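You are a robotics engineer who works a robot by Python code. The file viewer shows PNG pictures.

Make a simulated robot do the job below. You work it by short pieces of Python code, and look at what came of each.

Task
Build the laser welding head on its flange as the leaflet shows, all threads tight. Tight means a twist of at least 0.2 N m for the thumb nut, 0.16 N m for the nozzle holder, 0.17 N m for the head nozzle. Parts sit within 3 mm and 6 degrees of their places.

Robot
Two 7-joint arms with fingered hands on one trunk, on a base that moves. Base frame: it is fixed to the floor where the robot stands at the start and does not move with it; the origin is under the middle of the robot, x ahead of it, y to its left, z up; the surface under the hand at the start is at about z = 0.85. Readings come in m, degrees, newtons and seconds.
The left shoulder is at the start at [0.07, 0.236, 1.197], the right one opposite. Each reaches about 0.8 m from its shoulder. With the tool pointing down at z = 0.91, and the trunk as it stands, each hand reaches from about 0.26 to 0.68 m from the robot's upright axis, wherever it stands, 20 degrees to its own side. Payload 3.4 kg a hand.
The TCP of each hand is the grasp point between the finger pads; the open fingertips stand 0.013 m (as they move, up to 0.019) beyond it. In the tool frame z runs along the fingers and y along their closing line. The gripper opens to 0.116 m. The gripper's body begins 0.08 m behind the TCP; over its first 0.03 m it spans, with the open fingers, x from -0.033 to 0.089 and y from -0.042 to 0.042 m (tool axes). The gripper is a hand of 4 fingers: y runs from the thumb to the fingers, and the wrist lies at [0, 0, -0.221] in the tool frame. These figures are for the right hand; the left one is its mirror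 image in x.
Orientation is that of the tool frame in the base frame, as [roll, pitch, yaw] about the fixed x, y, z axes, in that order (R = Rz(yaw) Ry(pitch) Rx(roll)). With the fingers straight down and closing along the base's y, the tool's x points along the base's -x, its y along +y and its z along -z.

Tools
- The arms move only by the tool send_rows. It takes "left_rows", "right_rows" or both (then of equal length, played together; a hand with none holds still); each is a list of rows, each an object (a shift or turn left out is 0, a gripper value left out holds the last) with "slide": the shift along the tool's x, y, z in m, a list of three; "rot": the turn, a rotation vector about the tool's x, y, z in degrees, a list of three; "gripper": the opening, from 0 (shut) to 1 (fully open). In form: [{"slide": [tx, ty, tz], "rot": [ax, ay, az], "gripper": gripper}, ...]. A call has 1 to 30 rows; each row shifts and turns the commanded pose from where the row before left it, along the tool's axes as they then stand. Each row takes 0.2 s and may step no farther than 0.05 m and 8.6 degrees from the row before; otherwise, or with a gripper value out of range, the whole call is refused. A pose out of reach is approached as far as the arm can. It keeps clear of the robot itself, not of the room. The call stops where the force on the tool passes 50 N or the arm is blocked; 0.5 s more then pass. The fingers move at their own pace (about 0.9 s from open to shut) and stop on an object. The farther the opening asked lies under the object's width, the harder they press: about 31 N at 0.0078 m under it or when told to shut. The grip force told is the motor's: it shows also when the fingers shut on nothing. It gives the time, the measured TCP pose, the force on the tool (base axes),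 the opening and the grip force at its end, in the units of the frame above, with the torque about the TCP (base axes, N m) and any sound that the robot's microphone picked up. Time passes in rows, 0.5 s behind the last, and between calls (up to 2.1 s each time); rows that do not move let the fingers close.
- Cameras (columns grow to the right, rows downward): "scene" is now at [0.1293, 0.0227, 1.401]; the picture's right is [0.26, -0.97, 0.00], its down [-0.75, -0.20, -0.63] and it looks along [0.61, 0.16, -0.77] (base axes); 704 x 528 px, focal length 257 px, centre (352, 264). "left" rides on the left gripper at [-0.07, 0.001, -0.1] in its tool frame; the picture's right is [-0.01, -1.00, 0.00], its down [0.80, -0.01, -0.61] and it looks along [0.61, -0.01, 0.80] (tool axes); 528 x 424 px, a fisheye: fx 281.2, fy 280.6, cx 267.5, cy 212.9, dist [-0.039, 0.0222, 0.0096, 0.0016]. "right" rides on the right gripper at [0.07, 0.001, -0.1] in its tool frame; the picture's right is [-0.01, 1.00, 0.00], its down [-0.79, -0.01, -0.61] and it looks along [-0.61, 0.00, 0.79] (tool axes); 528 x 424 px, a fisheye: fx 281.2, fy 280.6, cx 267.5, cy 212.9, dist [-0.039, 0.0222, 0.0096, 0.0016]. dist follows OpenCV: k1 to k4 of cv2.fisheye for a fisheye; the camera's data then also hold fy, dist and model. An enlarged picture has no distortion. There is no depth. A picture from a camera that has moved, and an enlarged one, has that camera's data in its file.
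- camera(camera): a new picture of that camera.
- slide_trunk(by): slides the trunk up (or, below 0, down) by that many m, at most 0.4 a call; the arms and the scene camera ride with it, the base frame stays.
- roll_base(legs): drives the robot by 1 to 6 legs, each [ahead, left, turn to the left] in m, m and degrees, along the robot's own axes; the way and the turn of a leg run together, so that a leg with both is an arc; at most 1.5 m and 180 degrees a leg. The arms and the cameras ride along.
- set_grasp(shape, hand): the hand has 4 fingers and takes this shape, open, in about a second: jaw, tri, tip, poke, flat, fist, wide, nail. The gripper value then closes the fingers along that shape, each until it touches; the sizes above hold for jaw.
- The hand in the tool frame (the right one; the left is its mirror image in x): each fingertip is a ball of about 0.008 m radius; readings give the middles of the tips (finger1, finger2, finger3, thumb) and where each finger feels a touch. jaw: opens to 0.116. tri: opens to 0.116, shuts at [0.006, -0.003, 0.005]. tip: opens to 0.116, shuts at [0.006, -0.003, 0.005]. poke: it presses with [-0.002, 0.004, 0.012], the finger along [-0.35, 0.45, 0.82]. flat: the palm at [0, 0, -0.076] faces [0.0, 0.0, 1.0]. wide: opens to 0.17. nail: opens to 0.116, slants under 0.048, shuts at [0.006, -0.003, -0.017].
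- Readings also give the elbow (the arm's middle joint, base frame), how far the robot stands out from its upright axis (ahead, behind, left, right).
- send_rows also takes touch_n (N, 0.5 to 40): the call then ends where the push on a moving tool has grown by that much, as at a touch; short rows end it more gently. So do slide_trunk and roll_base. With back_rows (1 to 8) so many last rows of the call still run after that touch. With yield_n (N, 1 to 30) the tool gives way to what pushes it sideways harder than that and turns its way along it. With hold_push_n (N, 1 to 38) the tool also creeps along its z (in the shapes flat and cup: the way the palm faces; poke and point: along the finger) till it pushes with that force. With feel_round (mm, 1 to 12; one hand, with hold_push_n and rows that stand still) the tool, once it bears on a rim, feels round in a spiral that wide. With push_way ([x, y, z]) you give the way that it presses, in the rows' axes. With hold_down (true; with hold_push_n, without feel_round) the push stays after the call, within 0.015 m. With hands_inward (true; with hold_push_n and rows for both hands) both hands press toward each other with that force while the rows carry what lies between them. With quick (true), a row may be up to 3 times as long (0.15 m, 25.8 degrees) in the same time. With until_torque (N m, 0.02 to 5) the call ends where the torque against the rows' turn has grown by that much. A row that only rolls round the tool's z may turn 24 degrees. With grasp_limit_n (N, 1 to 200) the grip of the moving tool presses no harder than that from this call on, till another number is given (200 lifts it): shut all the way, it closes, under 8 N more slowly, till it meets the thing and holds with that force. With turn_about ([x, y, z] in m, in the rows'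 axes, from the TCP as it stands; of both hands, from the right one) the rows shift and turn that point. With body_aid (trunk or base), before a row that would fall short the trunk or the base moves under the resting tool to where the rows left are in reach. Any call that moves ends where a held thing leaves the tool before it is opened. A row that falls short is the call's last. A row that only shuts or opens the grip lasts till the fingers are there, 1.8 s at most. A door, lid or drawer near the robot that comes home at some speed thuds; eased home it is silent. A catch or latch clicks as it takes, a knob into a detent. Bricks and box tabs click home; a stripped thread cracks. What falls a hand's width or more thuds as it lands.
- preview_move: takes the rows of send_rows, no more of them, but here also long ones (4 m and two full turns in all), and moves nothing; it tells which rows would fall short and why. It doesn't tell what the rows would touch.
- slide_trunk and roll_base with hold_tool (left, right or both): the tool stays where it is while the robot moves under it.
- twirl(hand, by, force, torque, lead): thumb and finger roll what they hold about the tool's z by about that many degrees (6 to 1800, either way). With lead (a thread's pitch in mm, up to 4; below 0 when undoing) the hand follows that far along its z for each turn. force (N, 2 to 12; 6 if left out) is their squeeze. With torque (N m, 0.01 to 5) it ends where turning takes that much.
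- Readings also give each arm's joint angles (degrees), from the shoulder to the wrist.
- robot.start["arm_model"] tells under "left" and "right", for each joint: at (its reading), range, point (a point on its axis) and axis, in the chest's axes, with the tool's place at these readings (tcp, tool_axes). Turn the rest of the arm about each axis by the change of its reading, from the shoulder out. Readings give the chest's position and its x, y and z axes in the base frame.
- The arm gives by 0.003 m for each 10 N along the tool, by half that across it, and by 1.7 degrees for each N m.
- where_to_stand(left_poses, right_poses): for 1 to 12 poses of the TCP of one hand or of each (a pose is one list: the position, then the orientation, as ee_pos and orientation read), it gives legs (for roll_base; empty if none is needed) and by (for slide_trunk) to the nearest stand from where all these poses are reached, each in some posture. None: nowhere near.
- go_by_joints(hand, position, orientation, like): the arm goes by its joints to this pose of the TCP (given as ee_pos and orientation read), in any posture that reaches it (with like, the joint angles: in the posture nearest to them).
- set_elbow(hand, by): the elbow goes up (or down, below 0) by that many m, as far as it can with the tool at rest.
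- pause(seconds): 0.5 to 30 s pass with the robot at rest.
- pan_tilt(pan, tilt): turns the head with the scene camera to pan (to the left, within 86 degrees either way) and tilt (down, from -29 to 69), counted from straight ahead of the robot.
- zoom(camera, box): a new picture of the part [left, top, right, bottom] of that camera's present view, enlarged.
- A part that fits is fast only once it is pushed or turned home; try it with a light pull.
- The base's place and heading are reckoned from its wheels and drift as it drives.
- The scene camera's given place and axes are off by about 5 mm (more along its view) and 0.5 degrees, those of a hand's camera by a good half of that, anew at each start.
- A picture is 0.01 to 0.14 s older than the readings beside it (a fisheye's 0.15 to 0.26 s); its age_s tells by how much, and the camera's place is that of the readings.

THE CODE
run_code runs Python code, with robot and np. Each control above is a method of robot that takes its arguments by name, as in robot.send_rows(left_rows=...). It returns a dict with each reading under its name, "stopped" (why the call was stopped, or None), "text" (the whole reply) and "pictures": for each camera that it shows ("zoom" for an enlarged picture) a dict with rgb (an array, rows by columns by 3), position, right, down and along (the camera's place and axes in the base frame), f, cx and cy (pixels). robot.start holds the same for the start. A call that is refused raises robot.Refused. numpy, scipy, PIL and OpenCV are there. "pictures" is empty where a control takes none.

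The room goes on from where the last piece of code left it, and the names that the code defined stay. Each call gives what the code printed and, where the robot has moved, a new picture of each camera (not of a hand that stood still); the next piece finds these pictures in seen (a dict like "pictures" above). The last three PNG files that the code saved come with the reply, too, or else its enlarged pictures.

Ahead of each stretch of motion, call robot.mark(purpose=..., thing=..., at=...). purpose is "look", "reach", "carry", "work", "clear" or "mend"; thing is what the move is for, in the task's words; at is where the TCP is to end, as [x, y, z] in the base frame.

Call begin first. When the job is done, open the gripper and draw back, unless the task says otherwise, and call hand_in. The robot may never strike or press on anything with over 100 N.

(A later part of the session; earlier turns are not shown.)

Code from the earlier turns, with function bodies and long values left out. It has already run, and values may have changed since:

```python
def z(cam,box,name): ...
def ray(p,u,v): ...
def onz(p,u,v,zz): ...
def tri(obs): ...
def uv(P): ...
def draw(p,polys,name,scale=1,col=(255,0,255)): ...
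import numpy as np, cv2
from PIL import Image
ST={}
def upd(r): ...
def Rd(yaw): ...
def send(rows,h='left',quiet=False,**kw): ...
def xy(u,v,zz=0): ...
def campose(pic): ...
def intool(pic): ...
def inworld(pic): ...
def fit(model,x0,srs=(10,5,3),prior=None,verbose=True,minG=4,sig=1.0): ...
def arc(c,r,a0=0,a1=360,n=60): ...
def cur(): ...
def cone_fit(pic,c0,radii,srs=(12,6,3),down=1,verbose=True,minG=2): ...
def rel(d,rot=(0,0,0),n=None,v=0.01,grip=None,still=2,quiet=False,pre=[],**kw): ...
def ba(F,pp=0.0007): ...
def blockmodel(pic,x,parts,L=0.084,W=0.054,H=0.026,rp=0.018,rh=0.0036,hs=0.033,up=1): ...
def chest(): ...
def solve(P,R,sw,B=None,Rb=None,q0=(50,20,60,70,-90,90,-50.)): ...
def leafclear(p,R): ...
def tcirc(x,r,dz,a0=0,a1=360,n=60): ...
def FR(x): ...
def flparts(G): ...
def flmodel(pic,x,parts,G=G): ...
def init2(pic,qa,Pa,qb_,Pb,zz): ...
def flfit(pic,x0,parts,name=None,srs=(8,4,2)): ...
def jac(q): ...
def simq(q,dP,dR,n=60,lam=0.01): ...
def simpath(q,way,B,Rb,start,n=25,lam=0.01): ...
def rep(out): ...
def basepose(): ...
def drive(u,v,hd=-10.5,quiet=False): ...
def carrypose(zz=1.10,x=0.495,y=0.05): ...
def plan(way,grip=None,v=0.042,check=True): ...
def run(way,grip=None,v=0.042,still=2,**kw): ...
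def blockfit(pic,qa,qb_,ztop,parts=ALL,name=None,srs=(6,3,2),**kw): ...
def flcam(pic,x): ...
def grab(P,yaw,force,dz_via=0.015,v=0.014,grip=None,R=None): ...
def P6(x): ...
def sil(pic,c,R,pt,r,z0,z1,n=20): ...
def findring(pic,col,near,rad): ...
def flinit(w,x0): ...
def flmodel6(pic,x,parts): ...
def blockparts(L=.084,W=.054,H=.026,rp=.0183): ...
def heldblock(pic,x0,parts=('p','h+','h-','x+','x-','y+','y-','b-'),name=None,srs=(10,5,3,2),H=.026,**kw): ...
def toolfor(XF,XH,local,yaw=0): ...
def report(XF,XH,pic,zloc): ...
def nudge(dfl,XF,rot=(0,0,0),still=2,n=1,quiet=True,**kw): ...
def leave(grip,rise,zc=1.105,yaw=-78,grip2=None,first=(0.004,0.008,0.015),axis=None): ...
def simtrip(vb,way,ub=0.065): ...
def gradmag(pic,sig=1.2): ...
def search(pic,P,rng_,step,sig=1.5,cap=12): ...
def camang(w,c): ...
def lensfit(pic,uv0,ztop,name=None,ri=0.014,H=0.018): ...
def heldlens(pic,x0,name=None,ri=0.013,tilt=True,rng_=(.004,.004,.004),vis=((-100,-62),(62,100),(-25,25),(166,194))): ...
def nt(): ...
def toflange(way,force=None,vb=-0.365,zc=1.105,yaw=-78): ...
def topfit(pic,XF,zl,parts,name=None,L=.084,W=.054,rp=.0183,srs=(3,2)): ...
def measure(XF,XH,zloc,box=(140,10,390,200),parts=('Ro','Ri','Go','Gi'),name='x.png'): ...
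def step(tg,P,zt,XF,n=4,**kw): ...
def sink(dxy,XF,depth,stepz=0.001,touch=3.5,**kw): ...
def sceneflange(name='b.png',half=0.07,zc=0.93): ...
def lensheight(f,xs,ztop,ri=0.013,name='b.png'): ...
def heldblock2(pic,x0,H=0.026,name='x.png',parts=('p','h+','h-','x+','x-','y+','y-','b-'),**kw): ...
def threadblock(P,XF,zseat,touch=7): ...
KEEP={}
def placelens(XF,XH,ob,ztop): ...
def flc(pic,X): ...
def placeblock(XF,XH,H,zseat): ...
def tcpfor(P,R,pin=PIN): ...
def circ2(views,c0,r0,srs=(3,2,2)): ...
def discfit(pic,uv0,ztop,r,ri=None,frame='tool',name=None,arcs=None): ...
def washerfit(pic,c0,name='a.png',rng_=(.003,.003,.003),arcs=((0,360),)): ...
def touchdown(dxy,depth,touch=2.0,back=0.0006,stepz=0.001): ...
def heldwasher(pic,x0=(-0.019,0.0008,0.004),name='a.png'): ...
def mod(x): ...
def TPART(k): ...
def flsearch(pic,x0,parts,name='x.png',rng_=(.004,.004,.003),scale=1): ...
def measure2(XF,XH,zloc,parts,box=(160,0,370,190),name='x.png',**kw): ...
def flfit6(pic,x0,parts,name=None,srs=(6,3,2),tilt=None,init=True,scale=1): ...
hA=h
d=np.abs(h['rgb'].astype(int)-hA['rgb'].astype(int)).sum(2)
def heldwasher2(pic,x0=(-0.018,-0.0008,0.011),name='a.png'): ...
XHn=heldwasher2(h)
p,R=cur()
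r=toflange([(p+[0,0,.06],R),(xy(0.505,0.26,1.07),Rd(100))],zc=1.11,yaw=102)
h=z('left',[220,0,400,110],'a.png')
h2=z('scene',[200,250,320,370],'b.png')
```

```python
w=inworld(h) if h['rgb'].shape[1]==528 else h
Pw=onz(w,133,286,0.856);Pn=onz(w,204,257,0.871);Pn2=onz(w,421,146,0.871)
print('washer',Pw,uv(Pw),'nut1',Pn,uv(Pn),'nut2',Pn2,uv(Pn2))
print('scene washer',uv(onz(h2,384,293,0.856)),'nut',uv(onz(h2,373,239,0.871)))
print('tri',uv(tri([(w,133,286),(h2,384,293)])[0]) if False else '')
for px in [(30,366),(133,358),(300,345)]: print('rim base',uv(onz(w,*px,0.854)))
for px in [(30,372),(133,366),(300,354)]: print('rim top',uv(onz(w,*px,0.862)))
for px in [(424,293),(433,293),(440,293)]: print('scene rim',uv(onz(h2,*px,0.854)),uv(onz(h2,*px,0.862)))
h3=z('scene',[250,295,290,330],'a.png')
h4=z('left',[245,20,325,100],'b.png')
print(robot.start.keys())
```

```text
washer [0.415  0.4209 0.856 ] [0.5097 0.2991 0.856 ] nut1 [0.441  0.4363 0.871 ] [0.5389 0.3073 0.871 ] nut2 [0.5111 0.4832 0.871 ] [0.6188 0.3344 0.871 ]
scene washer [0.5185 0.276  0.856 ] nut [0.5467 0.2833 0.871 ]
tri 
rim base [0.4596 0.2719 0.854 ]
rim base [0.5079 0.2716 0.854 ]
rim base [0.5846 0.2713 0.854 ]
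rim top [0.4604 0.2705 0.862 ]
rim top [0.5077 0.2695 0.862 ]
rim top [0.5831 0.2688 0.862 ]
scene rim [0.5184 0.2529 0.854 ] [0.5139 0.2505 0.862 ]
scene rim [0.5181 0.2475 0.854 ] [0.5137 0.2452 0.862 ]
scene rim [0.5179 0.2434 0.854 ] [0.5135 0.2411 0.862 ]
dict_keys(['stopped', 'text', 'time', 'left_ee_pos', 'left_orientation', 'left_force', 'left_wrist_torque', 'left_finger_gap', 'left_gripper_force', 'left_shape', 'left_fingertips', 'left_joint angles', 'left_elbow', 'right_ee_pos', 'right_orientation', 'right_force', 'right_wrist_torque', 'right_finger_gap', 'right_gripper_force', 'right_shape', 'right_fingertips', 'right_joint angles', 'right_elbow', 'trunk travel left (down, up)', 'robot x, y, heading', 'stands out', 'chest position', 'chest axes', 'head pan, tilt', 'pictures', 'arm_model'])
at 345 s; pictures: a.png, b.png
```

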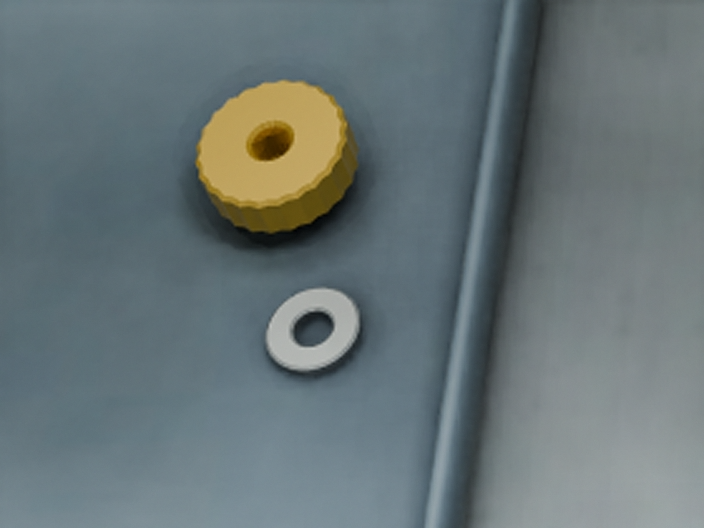

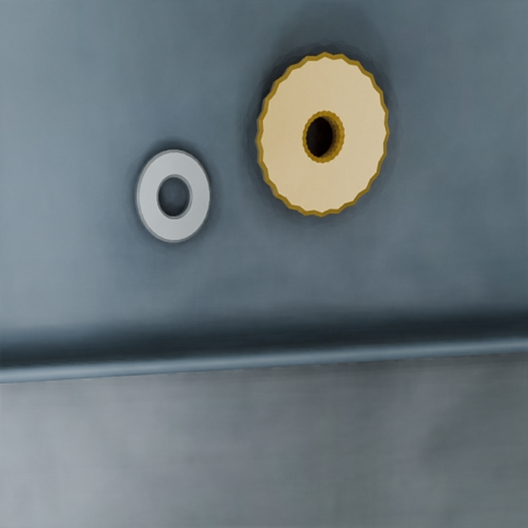

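```python
Pw=xy(0.5175,0.271,0.856)
robot.mark(purpose='mend',thing='second washer',at=Pw.tolist())
r=upd(robot.set_grasp(shape='nail',hand='left'));print(r['left_fingertips'],r['left_finger_gap'])
r=send([{'gripper':0.225},{}]);print(r['left_fingertips'],r['left_finger_gap'])
h=z('left',[170,80,370,280],'a.png')
h2=z('scene',[195,215,295,295],'b.png')
```

```text
[[-0.0194, 0.0645, 0.0056], [0.0192, 0.0628, 0.0057], [0.0187, -0.0619, 0.0061], [-0.018, -0.0626, 0.0057]] 0.1159
t 348.7 stop None | p [0.4244 0.3669 1.0674] yaw 100.30 z [-0.0027  0.0048 -1.    ] F [-0.1, -0.1, -0.3] T [0.02, 0.01, 0.0] gap 0.0252 gf 0.0
   q [77.9, 88.7, -70.1, 132.1, -85.1, 96.2, 63.9] elb [0.2205, 0.5875, 1.2575] base [0.0305, 0.1041, -10.1] chest z 1.2539
   > left_mean force: [-0.05, 0.07, -0.03]
   > right_mean force: [-0.03, 0.08, -0.04]
   > left joints allow a turn about the tool's z of: [230.0, -100.0]
[[-0.0185, 0.0207, -0.0169], [0.0186, 0.0209, -0.017], [0.0191, -0.0212, -0.0169], [-0.0177, -0.021, -0.0172]] 0.0252
at 349 s; pictures: scene, left, a.png, b.png
```

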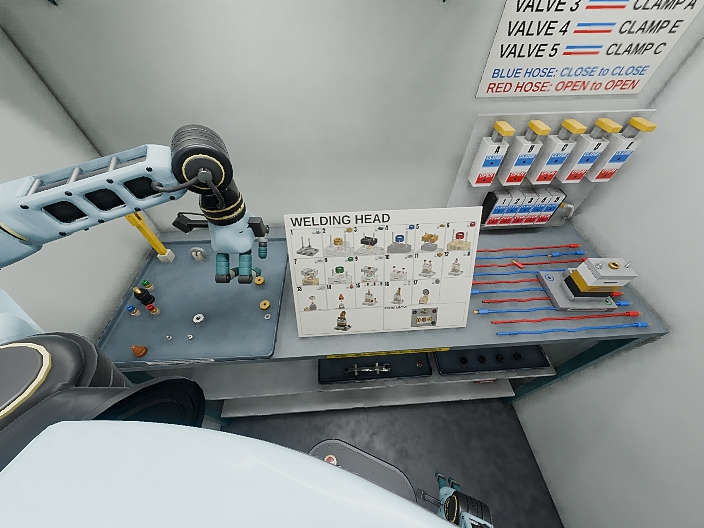

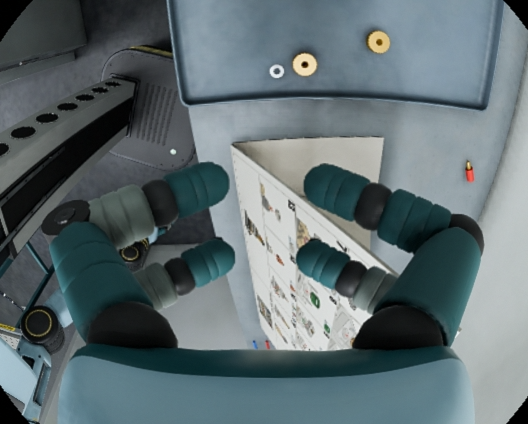

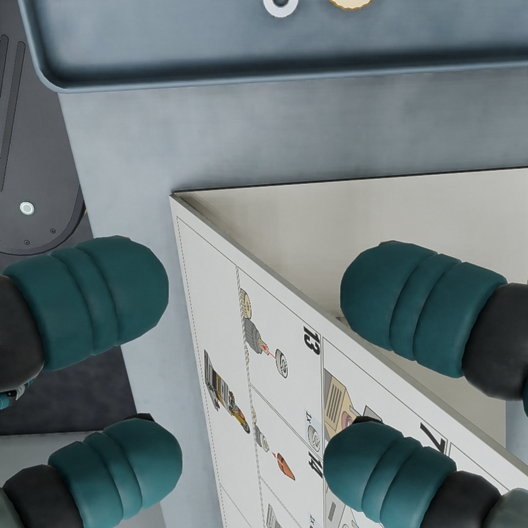

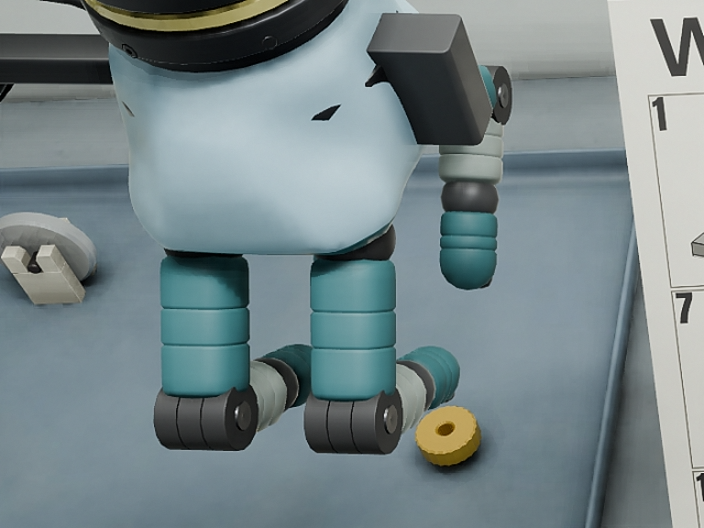

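```python
pl=robot.camera(camera='left')['pictures']['left'];t=intool(pl)
def onx(p,u,v,xx):
    o,d=ray(p,u,v);return o+d*(xx-o[0])/d[0]
for nm,px,xx in [('tipL',(207,185),-.019),('dipL',(160,202),-.019),('knL',(66,216),-.0305),('tipR',(326,186),-.019),('dipR',(372,205),-.019),('knR',(465,232),-.019),('tipL2',(219,256),.019),('dipL2',(179,275),.019)]:
    print(nm,onx(t,*px,xx))
th=intool(h)
for px in [(143,415),(365,419)]: print('nail',onx(th,*px,0.015))
h=z('left',[195,225,255,285],'a.png')
h2=z('left',[180,150,240,210],'b.png')
w=inworld(pl)
for px,zz in [((277,71),.856),((305,64),.871),((378,42),.871)]: print(uv(onz(w,*px,zz)))
```

```text
tipL [-0.019   0.022  -0.0176]
dipL [-0.019   0.0367 -0.0281]
knL [-0.0305  0.0574 -0.051 ]
tipR [-0.019  -0.0202 -0.0176]
dipR [-0.019  -0.0343 -0.0287]
knR [-0.019  -0.0664 -0.0433]
tipL2 [ 0.019   0.0218 -0.0158]
dipL2 [ 0.019   0.0377 -0.0279]
nail [ 0.015   0.0225 -0.0081]
nail [ 0.015  -0.0208 -0.0087]
Traceback (most recent call last):
  File "code144", line 11, in <module>
    for px,zz in [((277,71),.856),((305,64),.871),((378,42),.871)]: print(uv(onz(w,*px,zz)))
                                                                          ~~^^^^^^^^^^^^^^^
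  File "code6", line 2, in uv
    def uv(P): return np.array([P[0]*np.cos(th)+P[1]*np.sin(th),-P[0]*np.sin(th)+P[1]*np.cos(th),P[2]])
                                     ~~~~~~^^^^
TypeError: loop of ufunc does not support argument 0 of type dict which has no callable cos method
at 349 s; pictures: a.png, b.png
```

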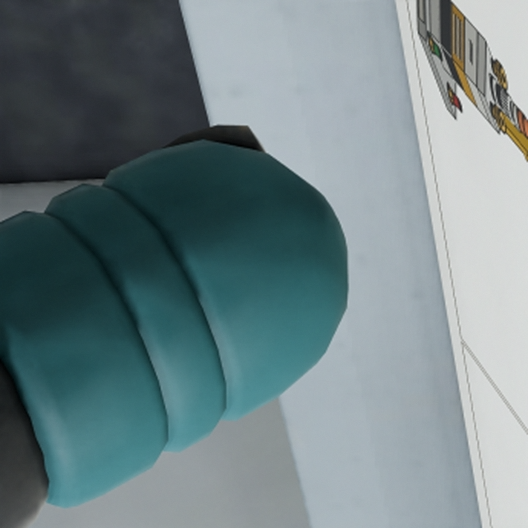

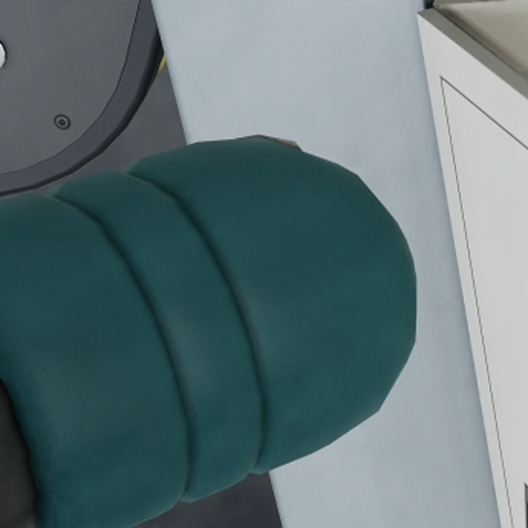

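```python
th=np.radians(15);print(uv([0.3375,0.56,0]))
w=inworld(pl)
xw=discfit(pl,(277,71),0.856,0.008,frame='world');print(uv(xw[:3]))
Uw=uv(onz(w,277,71,.856));Un=uv(onz(w,305,64,.871));print(Uw,Un,uv(onz(w,378,42,.871)))
hz=z('left',[215,45,335,165],'a.png');wz=inworld(hz)
print('leaf corner',uv(onz(w,232,146,.85)),'back corner',uv(onz(w,383,137,.85)),'rim top',uv(onz(w,277,100,.861)))
def clear_(phi,half,rimh=0.008,off=0.0):
    a=np.radians(phi);ey=np.array([np.cos(a),np.sin(a),0]);ex=np.array([-np.sin(a),np.cos(a),0]);out=[]
    P=[]
    for xi in (0,0.038):
        for s in (1,-1):
            A=np.array([half,0.0095]);B=A+[0.015,0.011];C=A+[0.042,0.030]
            for k in np.linspace(0,1,15):
                for q,r in ((A+(B-A)*k,0.008),(B+(C-B)*k,0.009+0.002*k)):
                    P.append([*(ex*xi+ey*(s*q[0]+off)+[0,0,q[1]]),r])
    P=np.array(P)
    drim=np.hypot(P[:,1]+0.030,P[:,2]-(rimh-0.0025))-0.0025-P[:,3]
    n=(Un-Uw);dr=np.maximum(np.hypot(P[:,0]-n[0],P[:,1]-n[1])-0.013,0);dz=np.maximum(np.maximum(P[:,2]-0.017,0.005-P[:,2]),0)
    dn=np.hypot(dr,dz)-P[:,3]
    return drim.min()*1e3,dn.min()*1e3,(P[:,1]-P[:,3]).min()*1e3
for phi in (60,70,75,80,90,100): print(phi,np.round(clear_(phi,0.015),1),np.round(clear_(phi,0.015,off=0.001),1))
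```

```text
[0.4709 0.4536 0.    ]
fit [0.4284 0.3924 0.8435 0.001 ] n 60 of 60 inl 1.00 med 0.01 px
[0.5153 0.2682 0.8435]
[0.5152 0.2703 0.856 ] [0.5442 0.279  0.871 ] [0.6236 0.306  0.871 ]
leaf corner [0.4545 0.1804 0.85  ] back corner [0.6458 0.1847 0.85  ] rim top [0.513  0.2375 0.861 ]
60 [  3.6  -0.2 -60.4] [  4.1  -0.2 -59.5]
70 [  2.4   3.3 -64.6] [  3.    3.3 -63.6]
75 [  2.1   4.8 -66.1] [  2.7   4.8 -65.1]
80 [  1.8   6.1 -67.1] [  2.4   6.2 -66.1]
90 [  1.6   8.7 -68. ] [  2.2   8.9 -67. ]
100 [ -2.1  11.2 -73.7] [ -1.5  11.6 -72.7]
at 349 s; pictures: a.png
```

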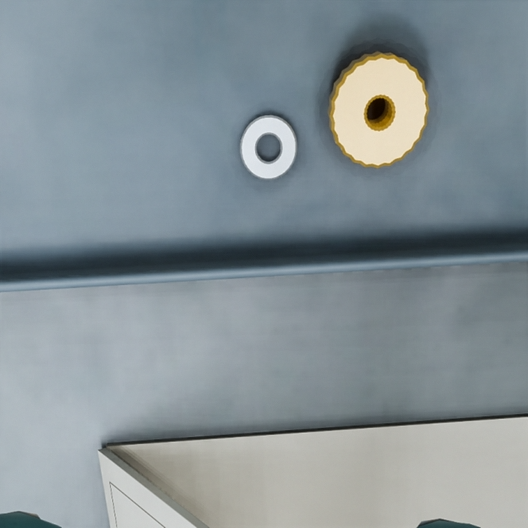

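```python
PINN=np.array([-0.0185,0,-0.008]);R=Rd(3);Pw=xy(0.5152,0.2705,0.854);T=tcpfor(Pw,R,PINN)
way=[(T+[0,0,.085],R),(T+[0,0,.032],R)]
r=run(way,grip=0.12);print(r['left_fingertips'])
h=z('left',[180,60,360,240],'a.png')
```

```text
q end [  59.   88.  -90.  126. -110.   66.  -35.] q2max 93 q1min 59 q4max 133 q5min -110 q6max 95 q7 -37..60 elbow vmax 0.523 err 0.0000 leaf 0.012
   16 every row is in reach
t 352.5 stop None | p [0.4091 0.3936 0.8803] yaw 3.00 z [ 0.0017  0.0018 -1.    ] F [-1.1, 0.8, -0.3] T [-0.02, 0.0, -0.02] gap 0.014 gf 0.0
   q [54.1, 88.6, -84.9, 126.1, -110.1, 66.0, -35.3] elb [0.2155, 0.5917, 1.2323] base [0.0305, 0.1041, -10.1] chest z 1.2539
   > left_mean force: [0.59, 0.33, -0.57]
   > right_mean force: [0.01, 0.2, 0.58]
   > left joints allow a turn about the tool's z of: [130.0, -200.0]
   cam-pose [0.4078 0.3936 0.8817] yaw 3.06 z [ 0.0021 -0.0014 -1.    ]
[[-0.0196, 0.015, -0.0167], [0.0191, 0.0149, -0.0181], [0.0188, -0.0144, -0.017], [-0.0186, -0.0147, -0.0168]]
at 352 s; pictures: scene, left, a.png
```

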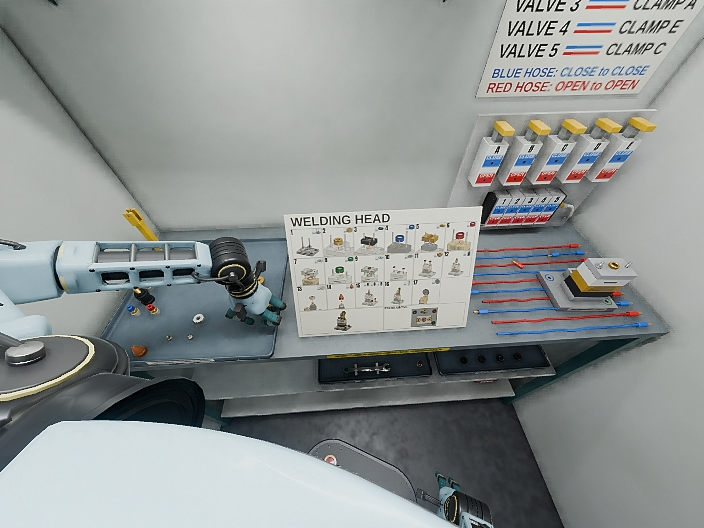

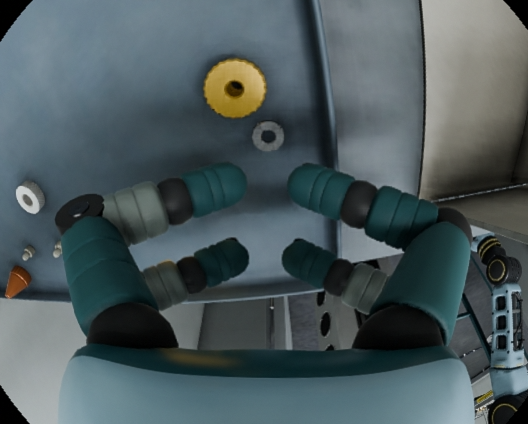

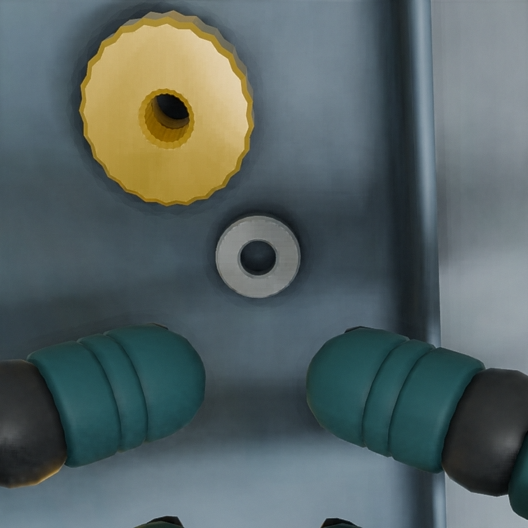

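```python
pc,Rc=campose(h);t=intool(h)
zt=pc[2]-0.856;c0=onz(t,258,256,zt);print(c0)
x=washerfit(h,c0,'a.png',rng_=(.002,.002,.002));print(x,uv(pc+Rc@x[:3]))
print('nut',onz(t,166,116,pc[2]-0.871))
for px in [(398,256),(415,256),(436,256)]: print(onz(t,*px,pc[2]-0.854),onz(t,*px,pc[2]-0.860))
KEEP['nut_top']=h
h5=z('left',[290,90,370,170],'b.png')
```

```text
[-0.0203  0.0004  0.0257]
fit [-0.0192  0.0004  0.0272] n 100 of 100 inl 1.00 med 0.45 px
[-0.0192  0.0004  0.0272] [0.5146 0.271  0.8545]
nut [-0.0474  0.0141  0.0107]
[-0.0197 -0.0262  0.0277] [-0.0221 -0.025   0.0217]
[-0.0198 -0.0295  0.0277] [-0.0221 -0.0281  0.0217]
[-0.0198 -0.0334  0.0277] [-0.0222 -0.0319  0.0217]
at 352 s; pictures: a.png, b.png
```

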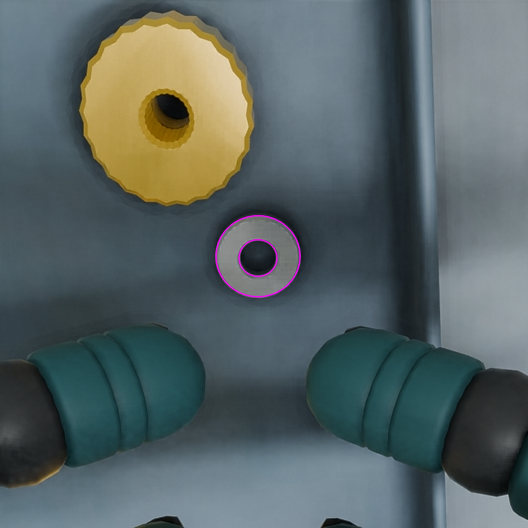

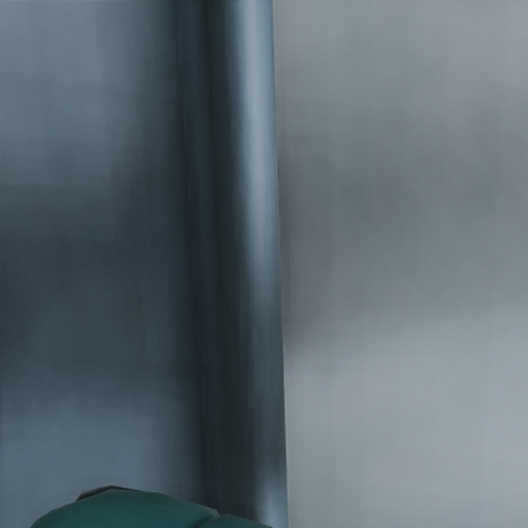

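```python
rows=[{'slide':[-0.0007,0.0006,0.008]},{'slide':[0,0,0.011]},{'slide':[0,0,0.007]},{'slide':[0,0,0.003]},{},{}]
r=send(rows);print(r['left_fingertips'],r.get('left_touch') )
h=z('left',[200,90,340,230],'a.png');t=intool(h);pc,Rc=campose(h)
c0=Rc.T@(xy(0.5148,0.2708,0.8555)-pc);print(c0)
x=washerfit(h,c0,'a.png',rng_=(.003,.003,.001));print(x)
```

```text
t 353.7 stop None | p [0.4101 0.3937 0.8518] yaw 3.20 z [ 0.0052  0.0003 -1.    ] F [1.2, 0.5, 2.0] T [-0.06, -0.06, 0.02] gap 0.0143 gf 0.1
   q [51.4, 85.6, -86.6, 122.4, -113.3, 62.4, -34.5] elb [0.2274, 0.587, 1.2254] base [0.0305, 0.1041, -10.1] chest z 1.254
   > left_mean force: [0.44, 0.21, 1.97]
   > left_touch: [-, -, -, [-0.0201, -0.0294, -0.0176]]
   > right_mean force: [0.15, -0.1, -0.12]
   > left joints allow a turn about the tool's z of: [130.0, -200.0]
[[-0.0196, 0.015, -0.0167], [0.0191, 0.0149, -0.0181], [0.0188, -0.0144, -0.017], [-0.0183, -0.0152, -0.0181]] [None, None, None, [-0.0201, -0.0294, -0.0176]]
[-0.0166  0.0015 -0.0036]
fit [-0.0193  0.0004 -0.0048] n 100 of 100 inl 0.60 med 0.50 px
[-0.0193  0.0004 -0.0048]
at 354 s; pictures: scene, left, a.png
```

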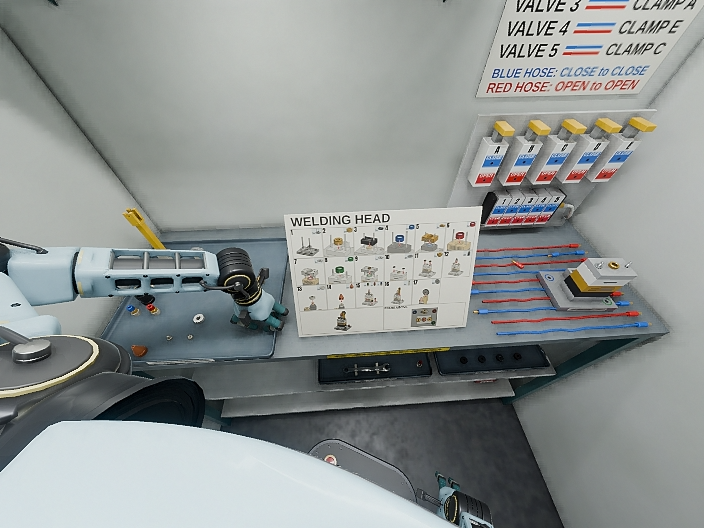

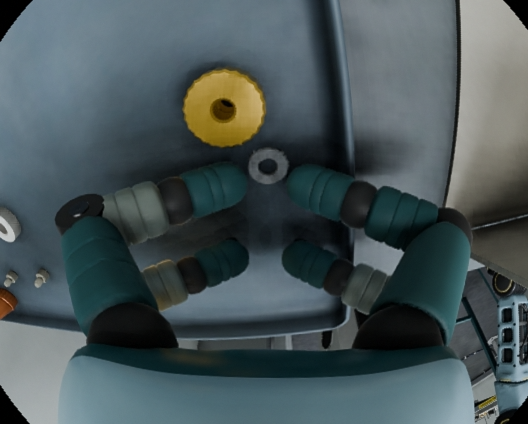

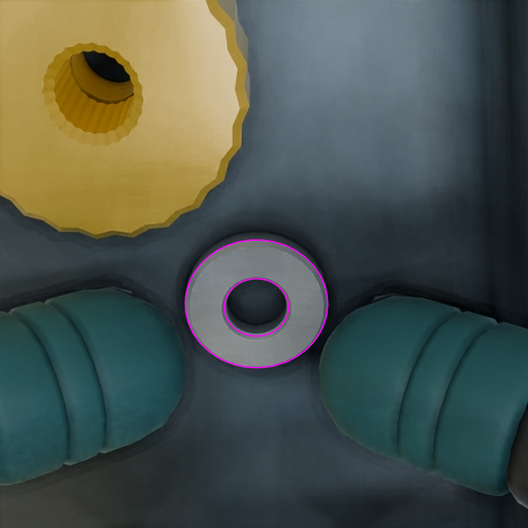

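```python
rows=[{'slide':[0,0.002,-0.005]},{'slide':[0,0.009,-0.012]},{'slide':[0,0.007,-0.011]},{'slide':[0,0.002,-0.004],'gripper':0.45},{},{},{}]
r=send(rows);print(r['left_fingertips'],r.get('left_touch'))
h=z('left',[240,60,420,240],'a.png');t=intool(h);pc,Rc=campose(h)
c0=Rc.T@(xy(0.5148,0.2708,0.8555)-pc);print(c0)
```

```text
t 355.2 stop None | p [0.4102 0.4131 0.8828] yaw 3.20 z [ 0.0035  0.0002 -1.    ] F [-0.1, 0.0, 0.2] T [-0.02, -0.01, 0.02] gap 0.0525 gf 0.0
   q [53.2, 91.7, -84.0, 125.1, -108.2, 64.5, -39.3] elb [0.206, 0.594, 1.2446] base [0.0305, 0.1041, -10.1] chest z 1.2539
   > left_mean force: [-0.02, -0.06, 0.24]
   > right_mean force: [0.05, 0.2, -0.11]
   > left joints allow a turn about the tool's z of: [130.0, -210.0]
[[-0.0191, 0.032, -0.0108], [0.0187, 0.0326, -0.0111], [0.0187, -0.0323, -0.0116], [-0.02, -0.0322, -0.0112]] None
[-0.0156 -0.0192  0.0273]
at 355 s; pictures: scene, left, a.png
```

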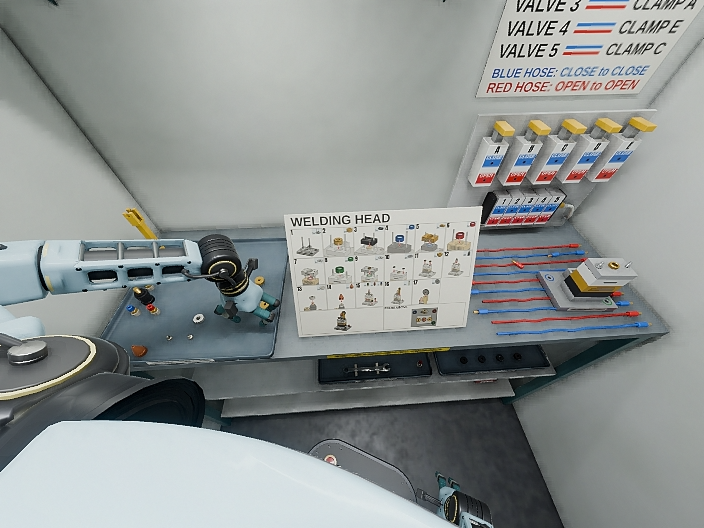

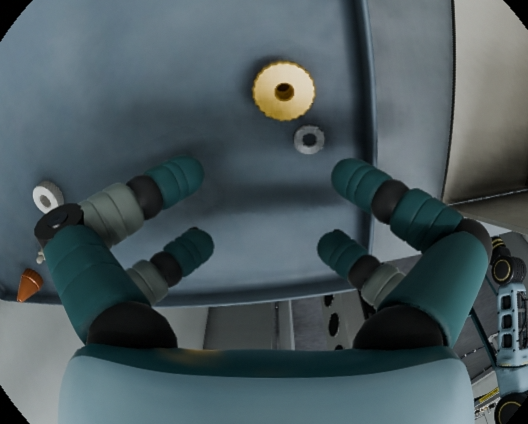

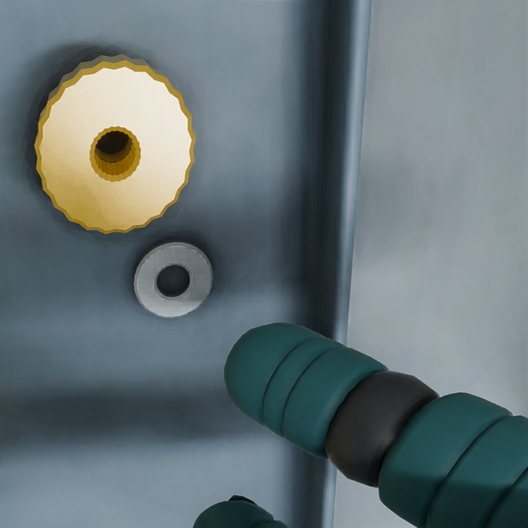

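```python
pl=seen['left'];t0=intool(pl)
print('tip',onx(t,267,369,-0.0195),'dip',onx(t,381,428,-0.0195))
x=washerfit(h,onz(t,174,279,0.027),'a.png',rng_=(.002,.002,.001));print(x)
print('rim',onz(t,340,279,0.029-0.015),onz(t,352,279,0.029-0.013),onz(t,305,279,0.029))
# slopes in the tip shape, from the earlier pictures
print('tip shape 0.23: tip',onx(t0,218,157,-0.019),'dip',onx(t0,194,173,-0.019))
```

```text
tip [-0.0195 -0.0299 -0.0112] dip [-0.0195 -0.0419 -0.0271]
fit [-0.0177 -0.0201  0.0279] n 100 of 100 inl 1.00 med 0.45 px
[-0.0177 -0.0201  0.028 ]
rim [-0.0242 -0.0483  0.014 ] [-0.0234 -0.0514  0.016 ] [-0.018  -0.0474  0.029 ]
tip shape 0.23: tip [-0.019   0.0216  0.005 ] dip [-0.019   0.0289 -0.0087]
at 355 s; pictures: a.png
```

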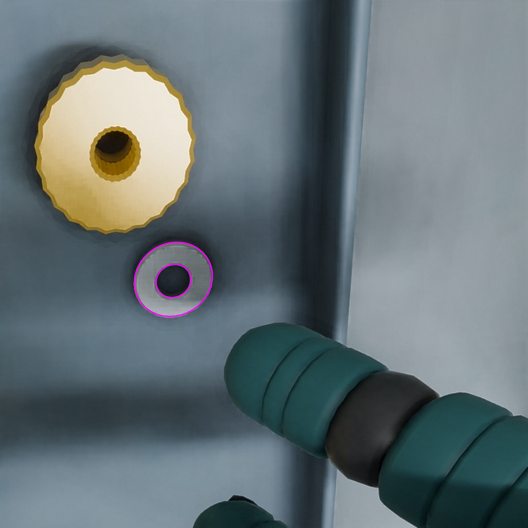

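```python
r=send([{'slide':[0.0006,-0.0008,0.008]},{'slide':[0,0,0.011]},{'slide':[0,0,0.005]}],quiet=True)
r=touchdown((0,0),0.010,touch=2.0,back=0.0003);print(r['left_fingertips'],r.get('left_touch'))
h=z('left',[260,100,400,240],'a.png');t=intool(h);pc,Rc=campose(h);print(pc)
```

```text
t 358.7 stop None | p [0.4092 0.4134 0.8529] yaw 3.10 z [ 0.0001 -0.0017 -1.    ] F [0.5, -0.5, 0.2] T [0.02, 0.0, -0.04] gap 0.0525 gf 0.0
   q [50.3, 88.3, -85.8, 121.5, -111.6, 60.9, -38.1] elb [0.2197, 0.5942, 1.2346] base [0.0305, 0.1041, -10.1] chest z 1.2539
   > left joints allow a turn about the tool's z of: [130.0, -210.0]
   > a touch in row 9; it went on from row 12
[[-0.0191, 0.032, -0.0108], [0.0187, 0.0326, -0.0111], [0.0187, -0.0323, -0.0116], [-0.02, -0.0322, -0.0112]] None
[0.4099 0.4122 0.853 ]
at 359 s; pictures: scene, left, a.png
```

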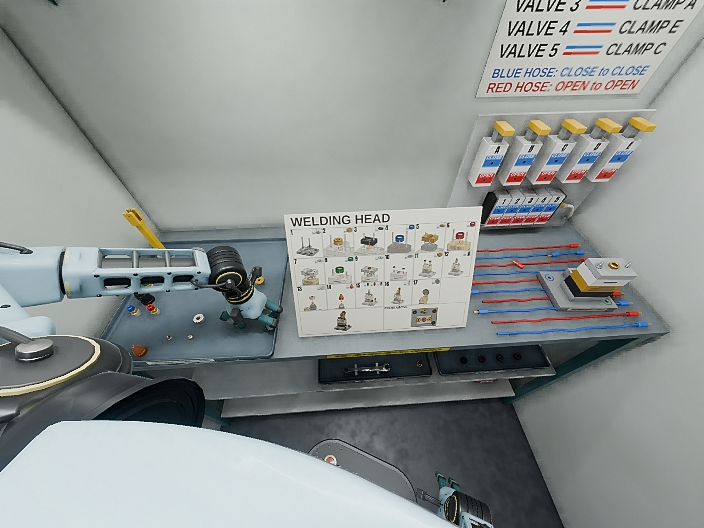

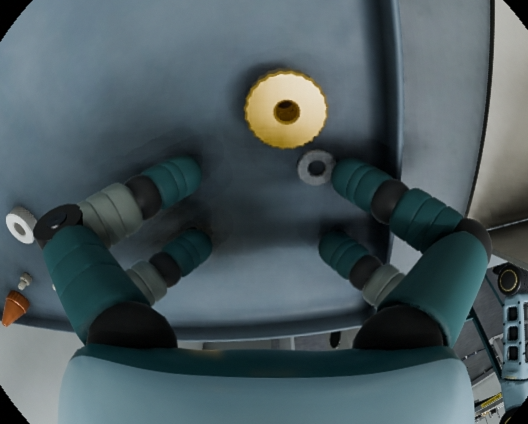

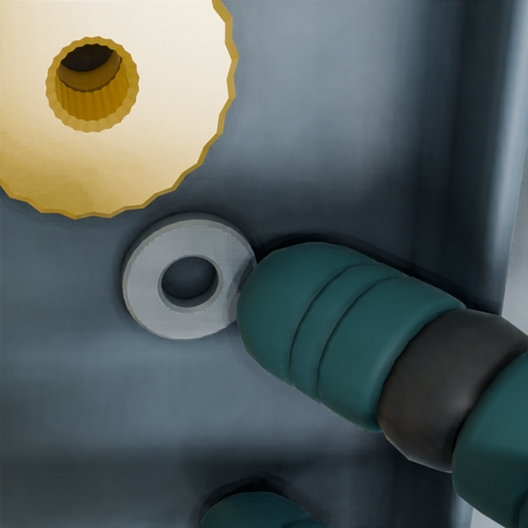

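```python
rows=[{'slide':[0.0003,0.002,0]}]+[{'slide':[0.0005,0.003,0]}]*6+[{},{}]
r=send(rows,hold_push_n=2.0);print(r['left_fingertips'],r.get('left_touch'))
h=z('left',[260,100,400,240],'a.png');t=intool(h);pc,Rc=campose(h);print(pc)
```

```text
t 360.7 stop None | p [0.4055 0.432  0.8516] yaw 3.00 z [ 0.0019 -0.0034 -1.    ] F [0.1, 0.4, 2.1] T [-0.03, -0.03, -0.02] gap 0.0518 gf 0.0
   q [49.5, 91.3, -86.0, 120.9, -110.1, 58.7, -41.6] elb [0.2069, 0.5929, 1.2416] base [0.0305, 0.1041, -10.1] chest z 1.2539
   > left_mean force: [0.16, -0.48, 2.08]
   > left_touch: [[-0.0187, 0.0332, -0.001], -, [0.0191, -0.0325, -0.0013], -]
   > right_mean force: [0.24, 0.0, -0.07]
   > left joints allow a turn about the tool's z of: [130.0, -210.0]
[[-0.0191, 0.032, -0.0108], [0.0187, 0.0326, -0.0111], [0.0187, -0.0323, -0.0116], [-0.02, -0.0322, -0.0112]] [[-0.0187, 0.0332, -0.001], None, [0.0191, -0.0325, -0.0013], None]
[0.4056 0.4324 0.853 ]
at 361 s; pictures: scene, left, a.png
```

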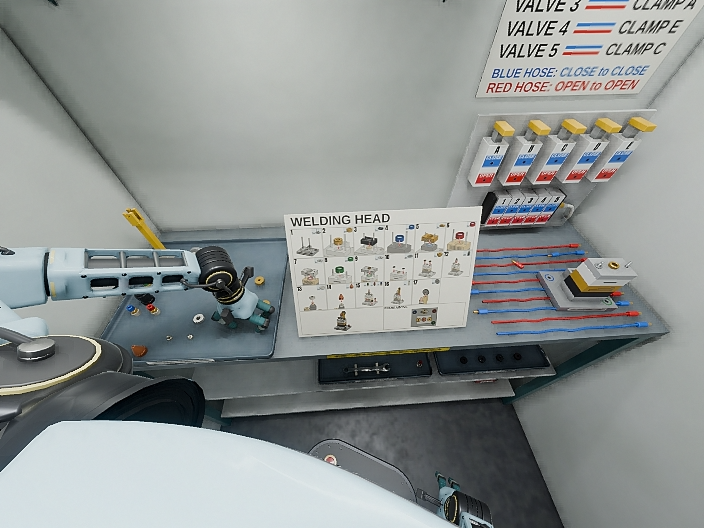

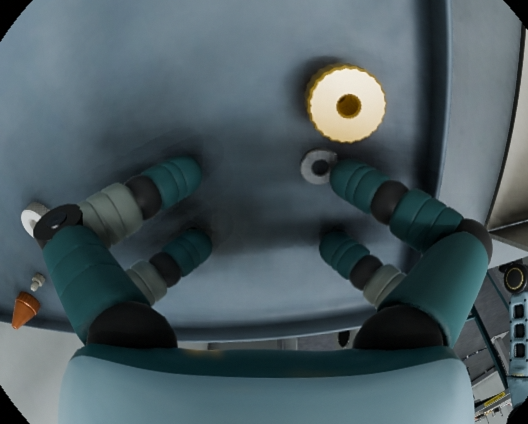

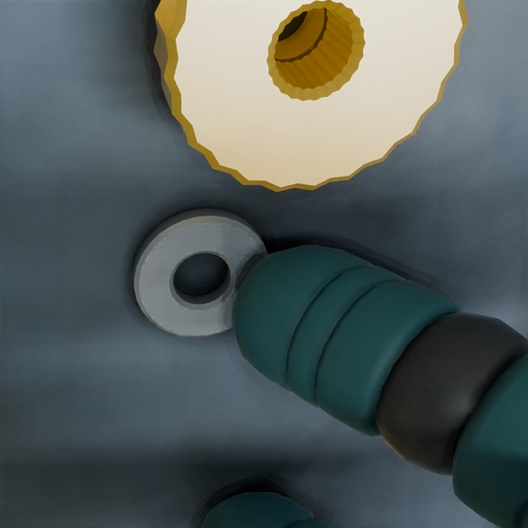

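```python
x=washerfit(h,onz(t,202,277,-0.003),'a.png',rng_=(.002,.002,.001),arcs=((0,230),(310,360)));print(x)
Pw=pc+Rc@x[:3]
rows=[{'slide':[0,-0.002,-0.004]},{'slide':[0.0003,-0.008,-0.002],'gripper':0.14},{'slide':[0,-0.008,0.001]},{'slide':[0,x[1]+0.018,0.004]},{},{}]
r=send(rows);print(r['left_fingertips'],r.get('left_touch'))
h=z('left',[200,100,340,240],'a.png');t=intool(h);pc,Rc=campose(h)
c0=Rc.T@(Pw-pc);print(c0)
x=washerfit(h,c0,'a.png',rng_=(.003,.003,.001));print(x)
```

```text
fit [-0.0191 -0.0203 -0.0041] n 136 of 140 inl 0.71 med 0.37 px
[-0.0191 -0.0203 -0.0041]
t 362.5 stop None | p [0.4065 0.4139 0.8523] yaw 3.10 z [ 0.0036 -0.0016 -1.    ] F [-0.2, 0.4, 0.7] T [0.01, 0.06, 0.01] gap 0.0169 gf 0.0
   q [49.4, 88.9, -85.4, 122.3, -112.0, 60.6, -37.7] elb [0.2138, 0.5918, 1.2329] base [0.0305, 0.1041, -10.1] chest z 1.2539
   > left_mean force: [-0.02, -0.11, -0.27]
   > right_mean force: [-0.28, 0.08, -0.07]
   > left joints allow a turn about the tool's z of: [130.0, -210.0]
[[-0.0192, 0.0154, -0.0183], [0.0194, 0.0164, -0.018], [0.0194, -0.0147, -0.0179], [-0.019, -0.0159, -0.0178]] None
[-0.0206  0.0005 -0.0039]
fit [-0.0202 -0.001  -0.0042] n 100 of 100 inl 0.59 med 0.48 px
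[-0.0202 -0.001  -0.0042]
at 363 s; pictures: scene, left, a.png
```

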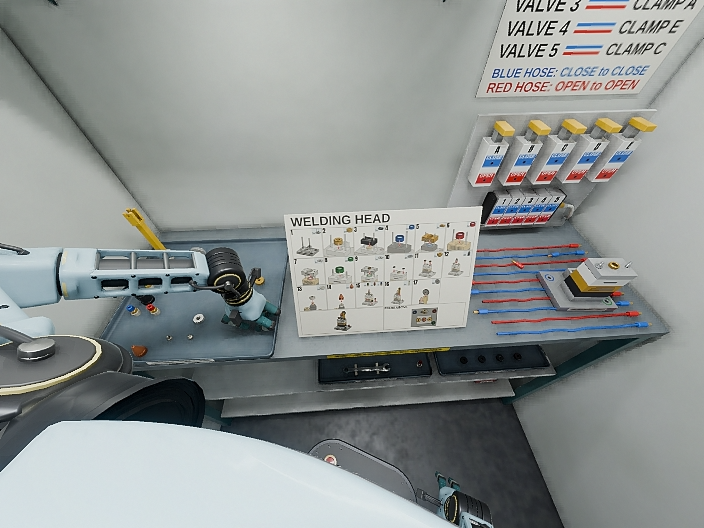

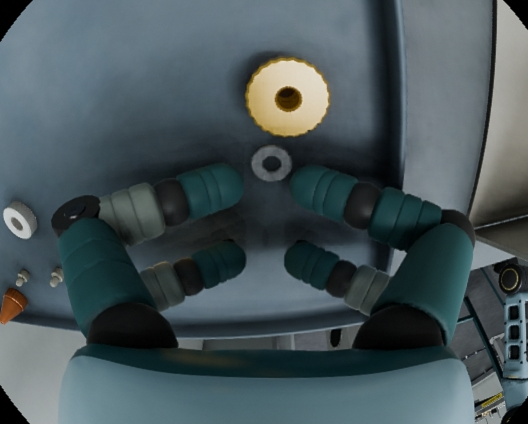

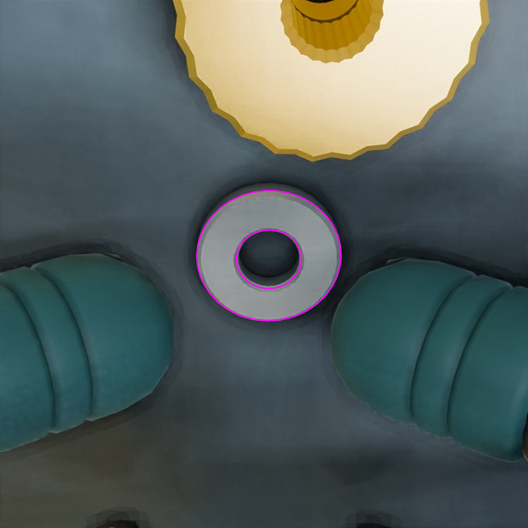

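```python
rows=[{'slide':[-0.0009,-0.0011,0.001]}]+[{'slide':[0,0,0.001]}]*8
r=send(rows+[{}],touch_n=2.5,back_rows=1);print(r['left_fingertips'],r.get('left_touch'))
h=z('left',[200,100,340,240],'a.png');t=intool(h);pc,Rc=campose(h);print(pc)
x=washerfit(h,np.array([-0.019,0,-0.009]),'a.png',rng_=(.003,.003,.001),arcs=((130,230),(-40,40)));print(x)
```

```text
t 365.0 stop stopped in row 10 (left hand): the force on the tool changed by as much as was asked; the commanded pose now lies on the row's line, as far along as the tool got | p [0.4078 0.4105 0.8449] yaw 3.10 z [ 0.0036 -0.0016 -1.    ] F [-0.2, 0.8, 1.4] T [-0.03, -0.01, -0.01] gap 0.0156 gf 0.0
   q [48.9, 87.5, -85.6, 121.0, -112.7, 60.1, -37.3] elb [0.2184, 0.5923, 1.2277] base [0.0305, 0.1041, -10.1] chest z 1.2539
   > left_touch: [-, [0.0195, 0.0143, -0.0088], -, [-0.0169, -0.0141, -0.008]]
   > left joints allow a turn about the tool's z of: [130.0, -210.0]
   > stopped in row 10 (left hand): the force on the tool changed by as much as was asked; the commanded pose now lies on the row's line, as far along as the tool got
[[-0.0195, 0.0161, -0.0165], [0.019, 0.0163, -0.0174], [0.0185, -0.016, -0.0171], [-0.019, -0.0157, -0.0168]] [None, [0.0195, 0.0143, -0.0088], None, [-0.0169, -0.0141, -0.008]]
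[0.4069 0.4103 0.8454]
fit [-0.018   0.0009 -0.0115] n 140 of 140 inl 0.71 med 0.30 px
[-0.018   0.0009 -0.0115]
at 365 s; pictures: scene, left, a.png
```

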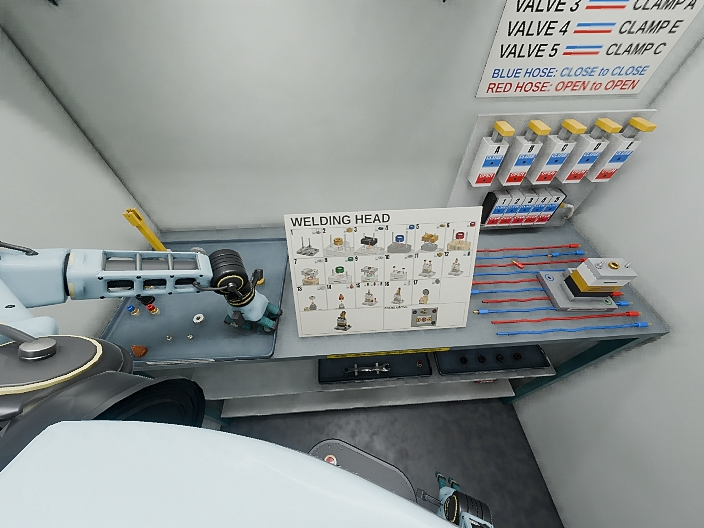

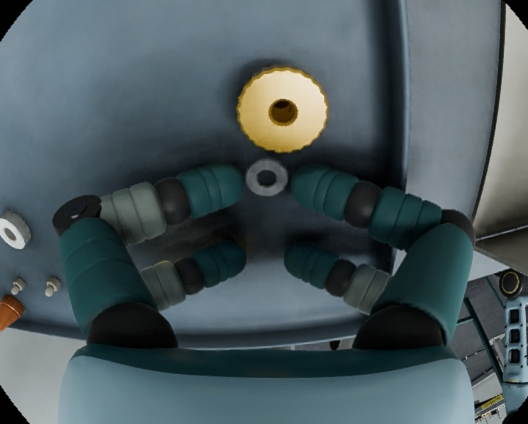

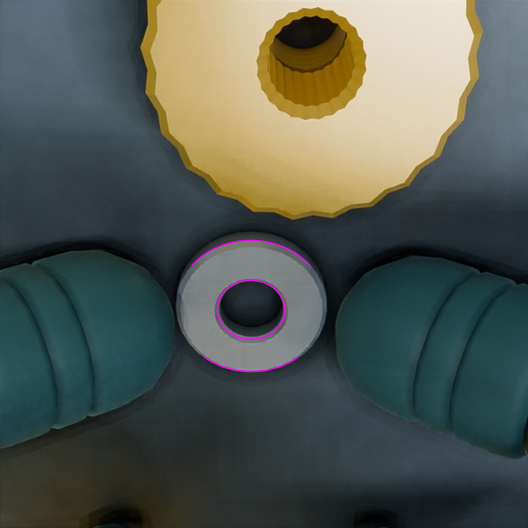

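```python
r=send([{'slide':[0.0005,0,0]},{},{'gripper':0.0}]+[{}]*6,grasp_limit_n=5,hold_push_n=3);print(r['left_fingertips'],r.get('left_touch'))
h=z('left',[220,130,310,220],'a.png')
```

```text
t 367.0 stop None | p [0.4076 0.4106 0.8449] yaw 3.10 z [ 0.0052  0.0003 -1.    ] F [-0.1, 0.2, 1.9] T [-0.02, -0.06, 0.03] gap 0.0036 gf 4.8
   q [48.8, 87.5, -85.6, 121.1, -112.9, 60.0, -37.2] elb [0.2184, 0.5923, 1.2277] base [0.0305, 0.1041, -10.1] chest z 1.2533
   > left_mean force: [0.16, 0.26, 3.0]
   > left_touch: [[-0.0192, 0.0084, -0.0101], -, -, [-0.0164, -0.007, -0.0099]]
   > right_mean force: [0.04, -0.21, 0.21]
   > left joints allow a turn about the tool's z of: [130.0, -210.0]
[[-0.0189, 0.011, -0.0173], [0.0195, 0.006, -0.0189], [0.0193, -0.0062, -0.019], [-0.0193, -0.01, -0.0175]] [[-0.0192, 0.0084, -0.0101], None, None, [-0.0164, -0.007, -0.0099]]
at 367 s; pictures: scene, left, a.png
```

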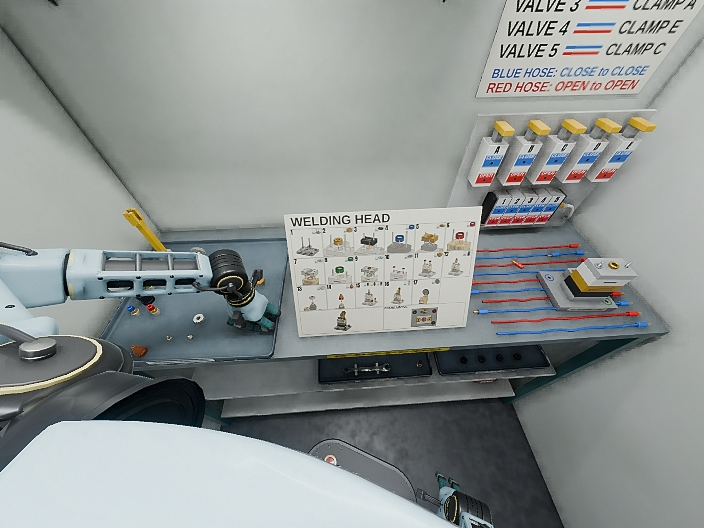

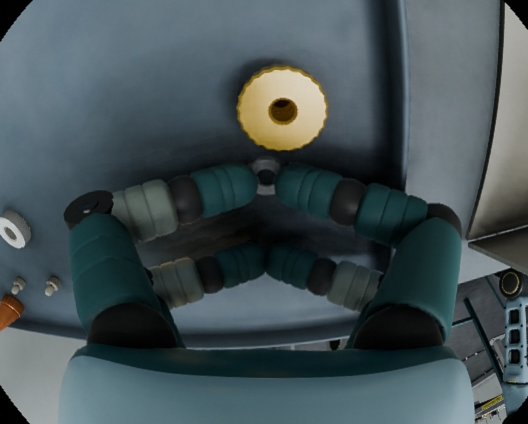

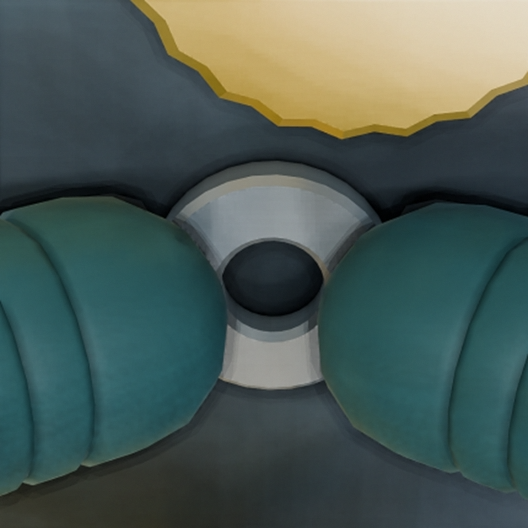

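```python
r=send([{'slide':[0,0,-0.004]},{'slide':[0,0,-0.008]},{},{},{},{}]);print(r['left_fingertips'],r.get('left_touch'))
h=z('left',[220,130,310,220],'a.png')
```

```text
t 368.3 stop None | p [0.4061 0.4103 0.8576] yaw 3.10 z [ 0.0036 -0.0016 -1.    ] F [0.1, -0.1, -0.7] T [0.02, 0.0, 0.01] gap 0.003 gf 4.9
   q [49.4, 88.9, -84.7, 122.7, -111.7, 61.3, -37.5] elb [0.2151, 0.5907, 1.2329] base [0.0305, 0.1041, -10.1] chest z 1.2533
   > left_mean force: [-0.34, 0.1, 0.14]
   > left_touch: [[-0.0181, 0.0076, -0.0097], -, -, [-0.0163, -0.0074, -0.0097]]
   > right_mean force: [0.53, 0.13, 0.02]
   > left joints allow a turn about the tool's z of: [130.0, -210.0]
[[-0.0189, 0.011, -0.0173], [0.0195, 0.006, -0.0189], [0.0193, -0.0062, -0.019], [-0.0192, -0.0106, -0.0175]] [[-0.0181, 0.0076, -0.0097], None, None, [-0.0163, -0.0074, -0.0097]]
at 368 s; pictures: scene, left, a.png
```

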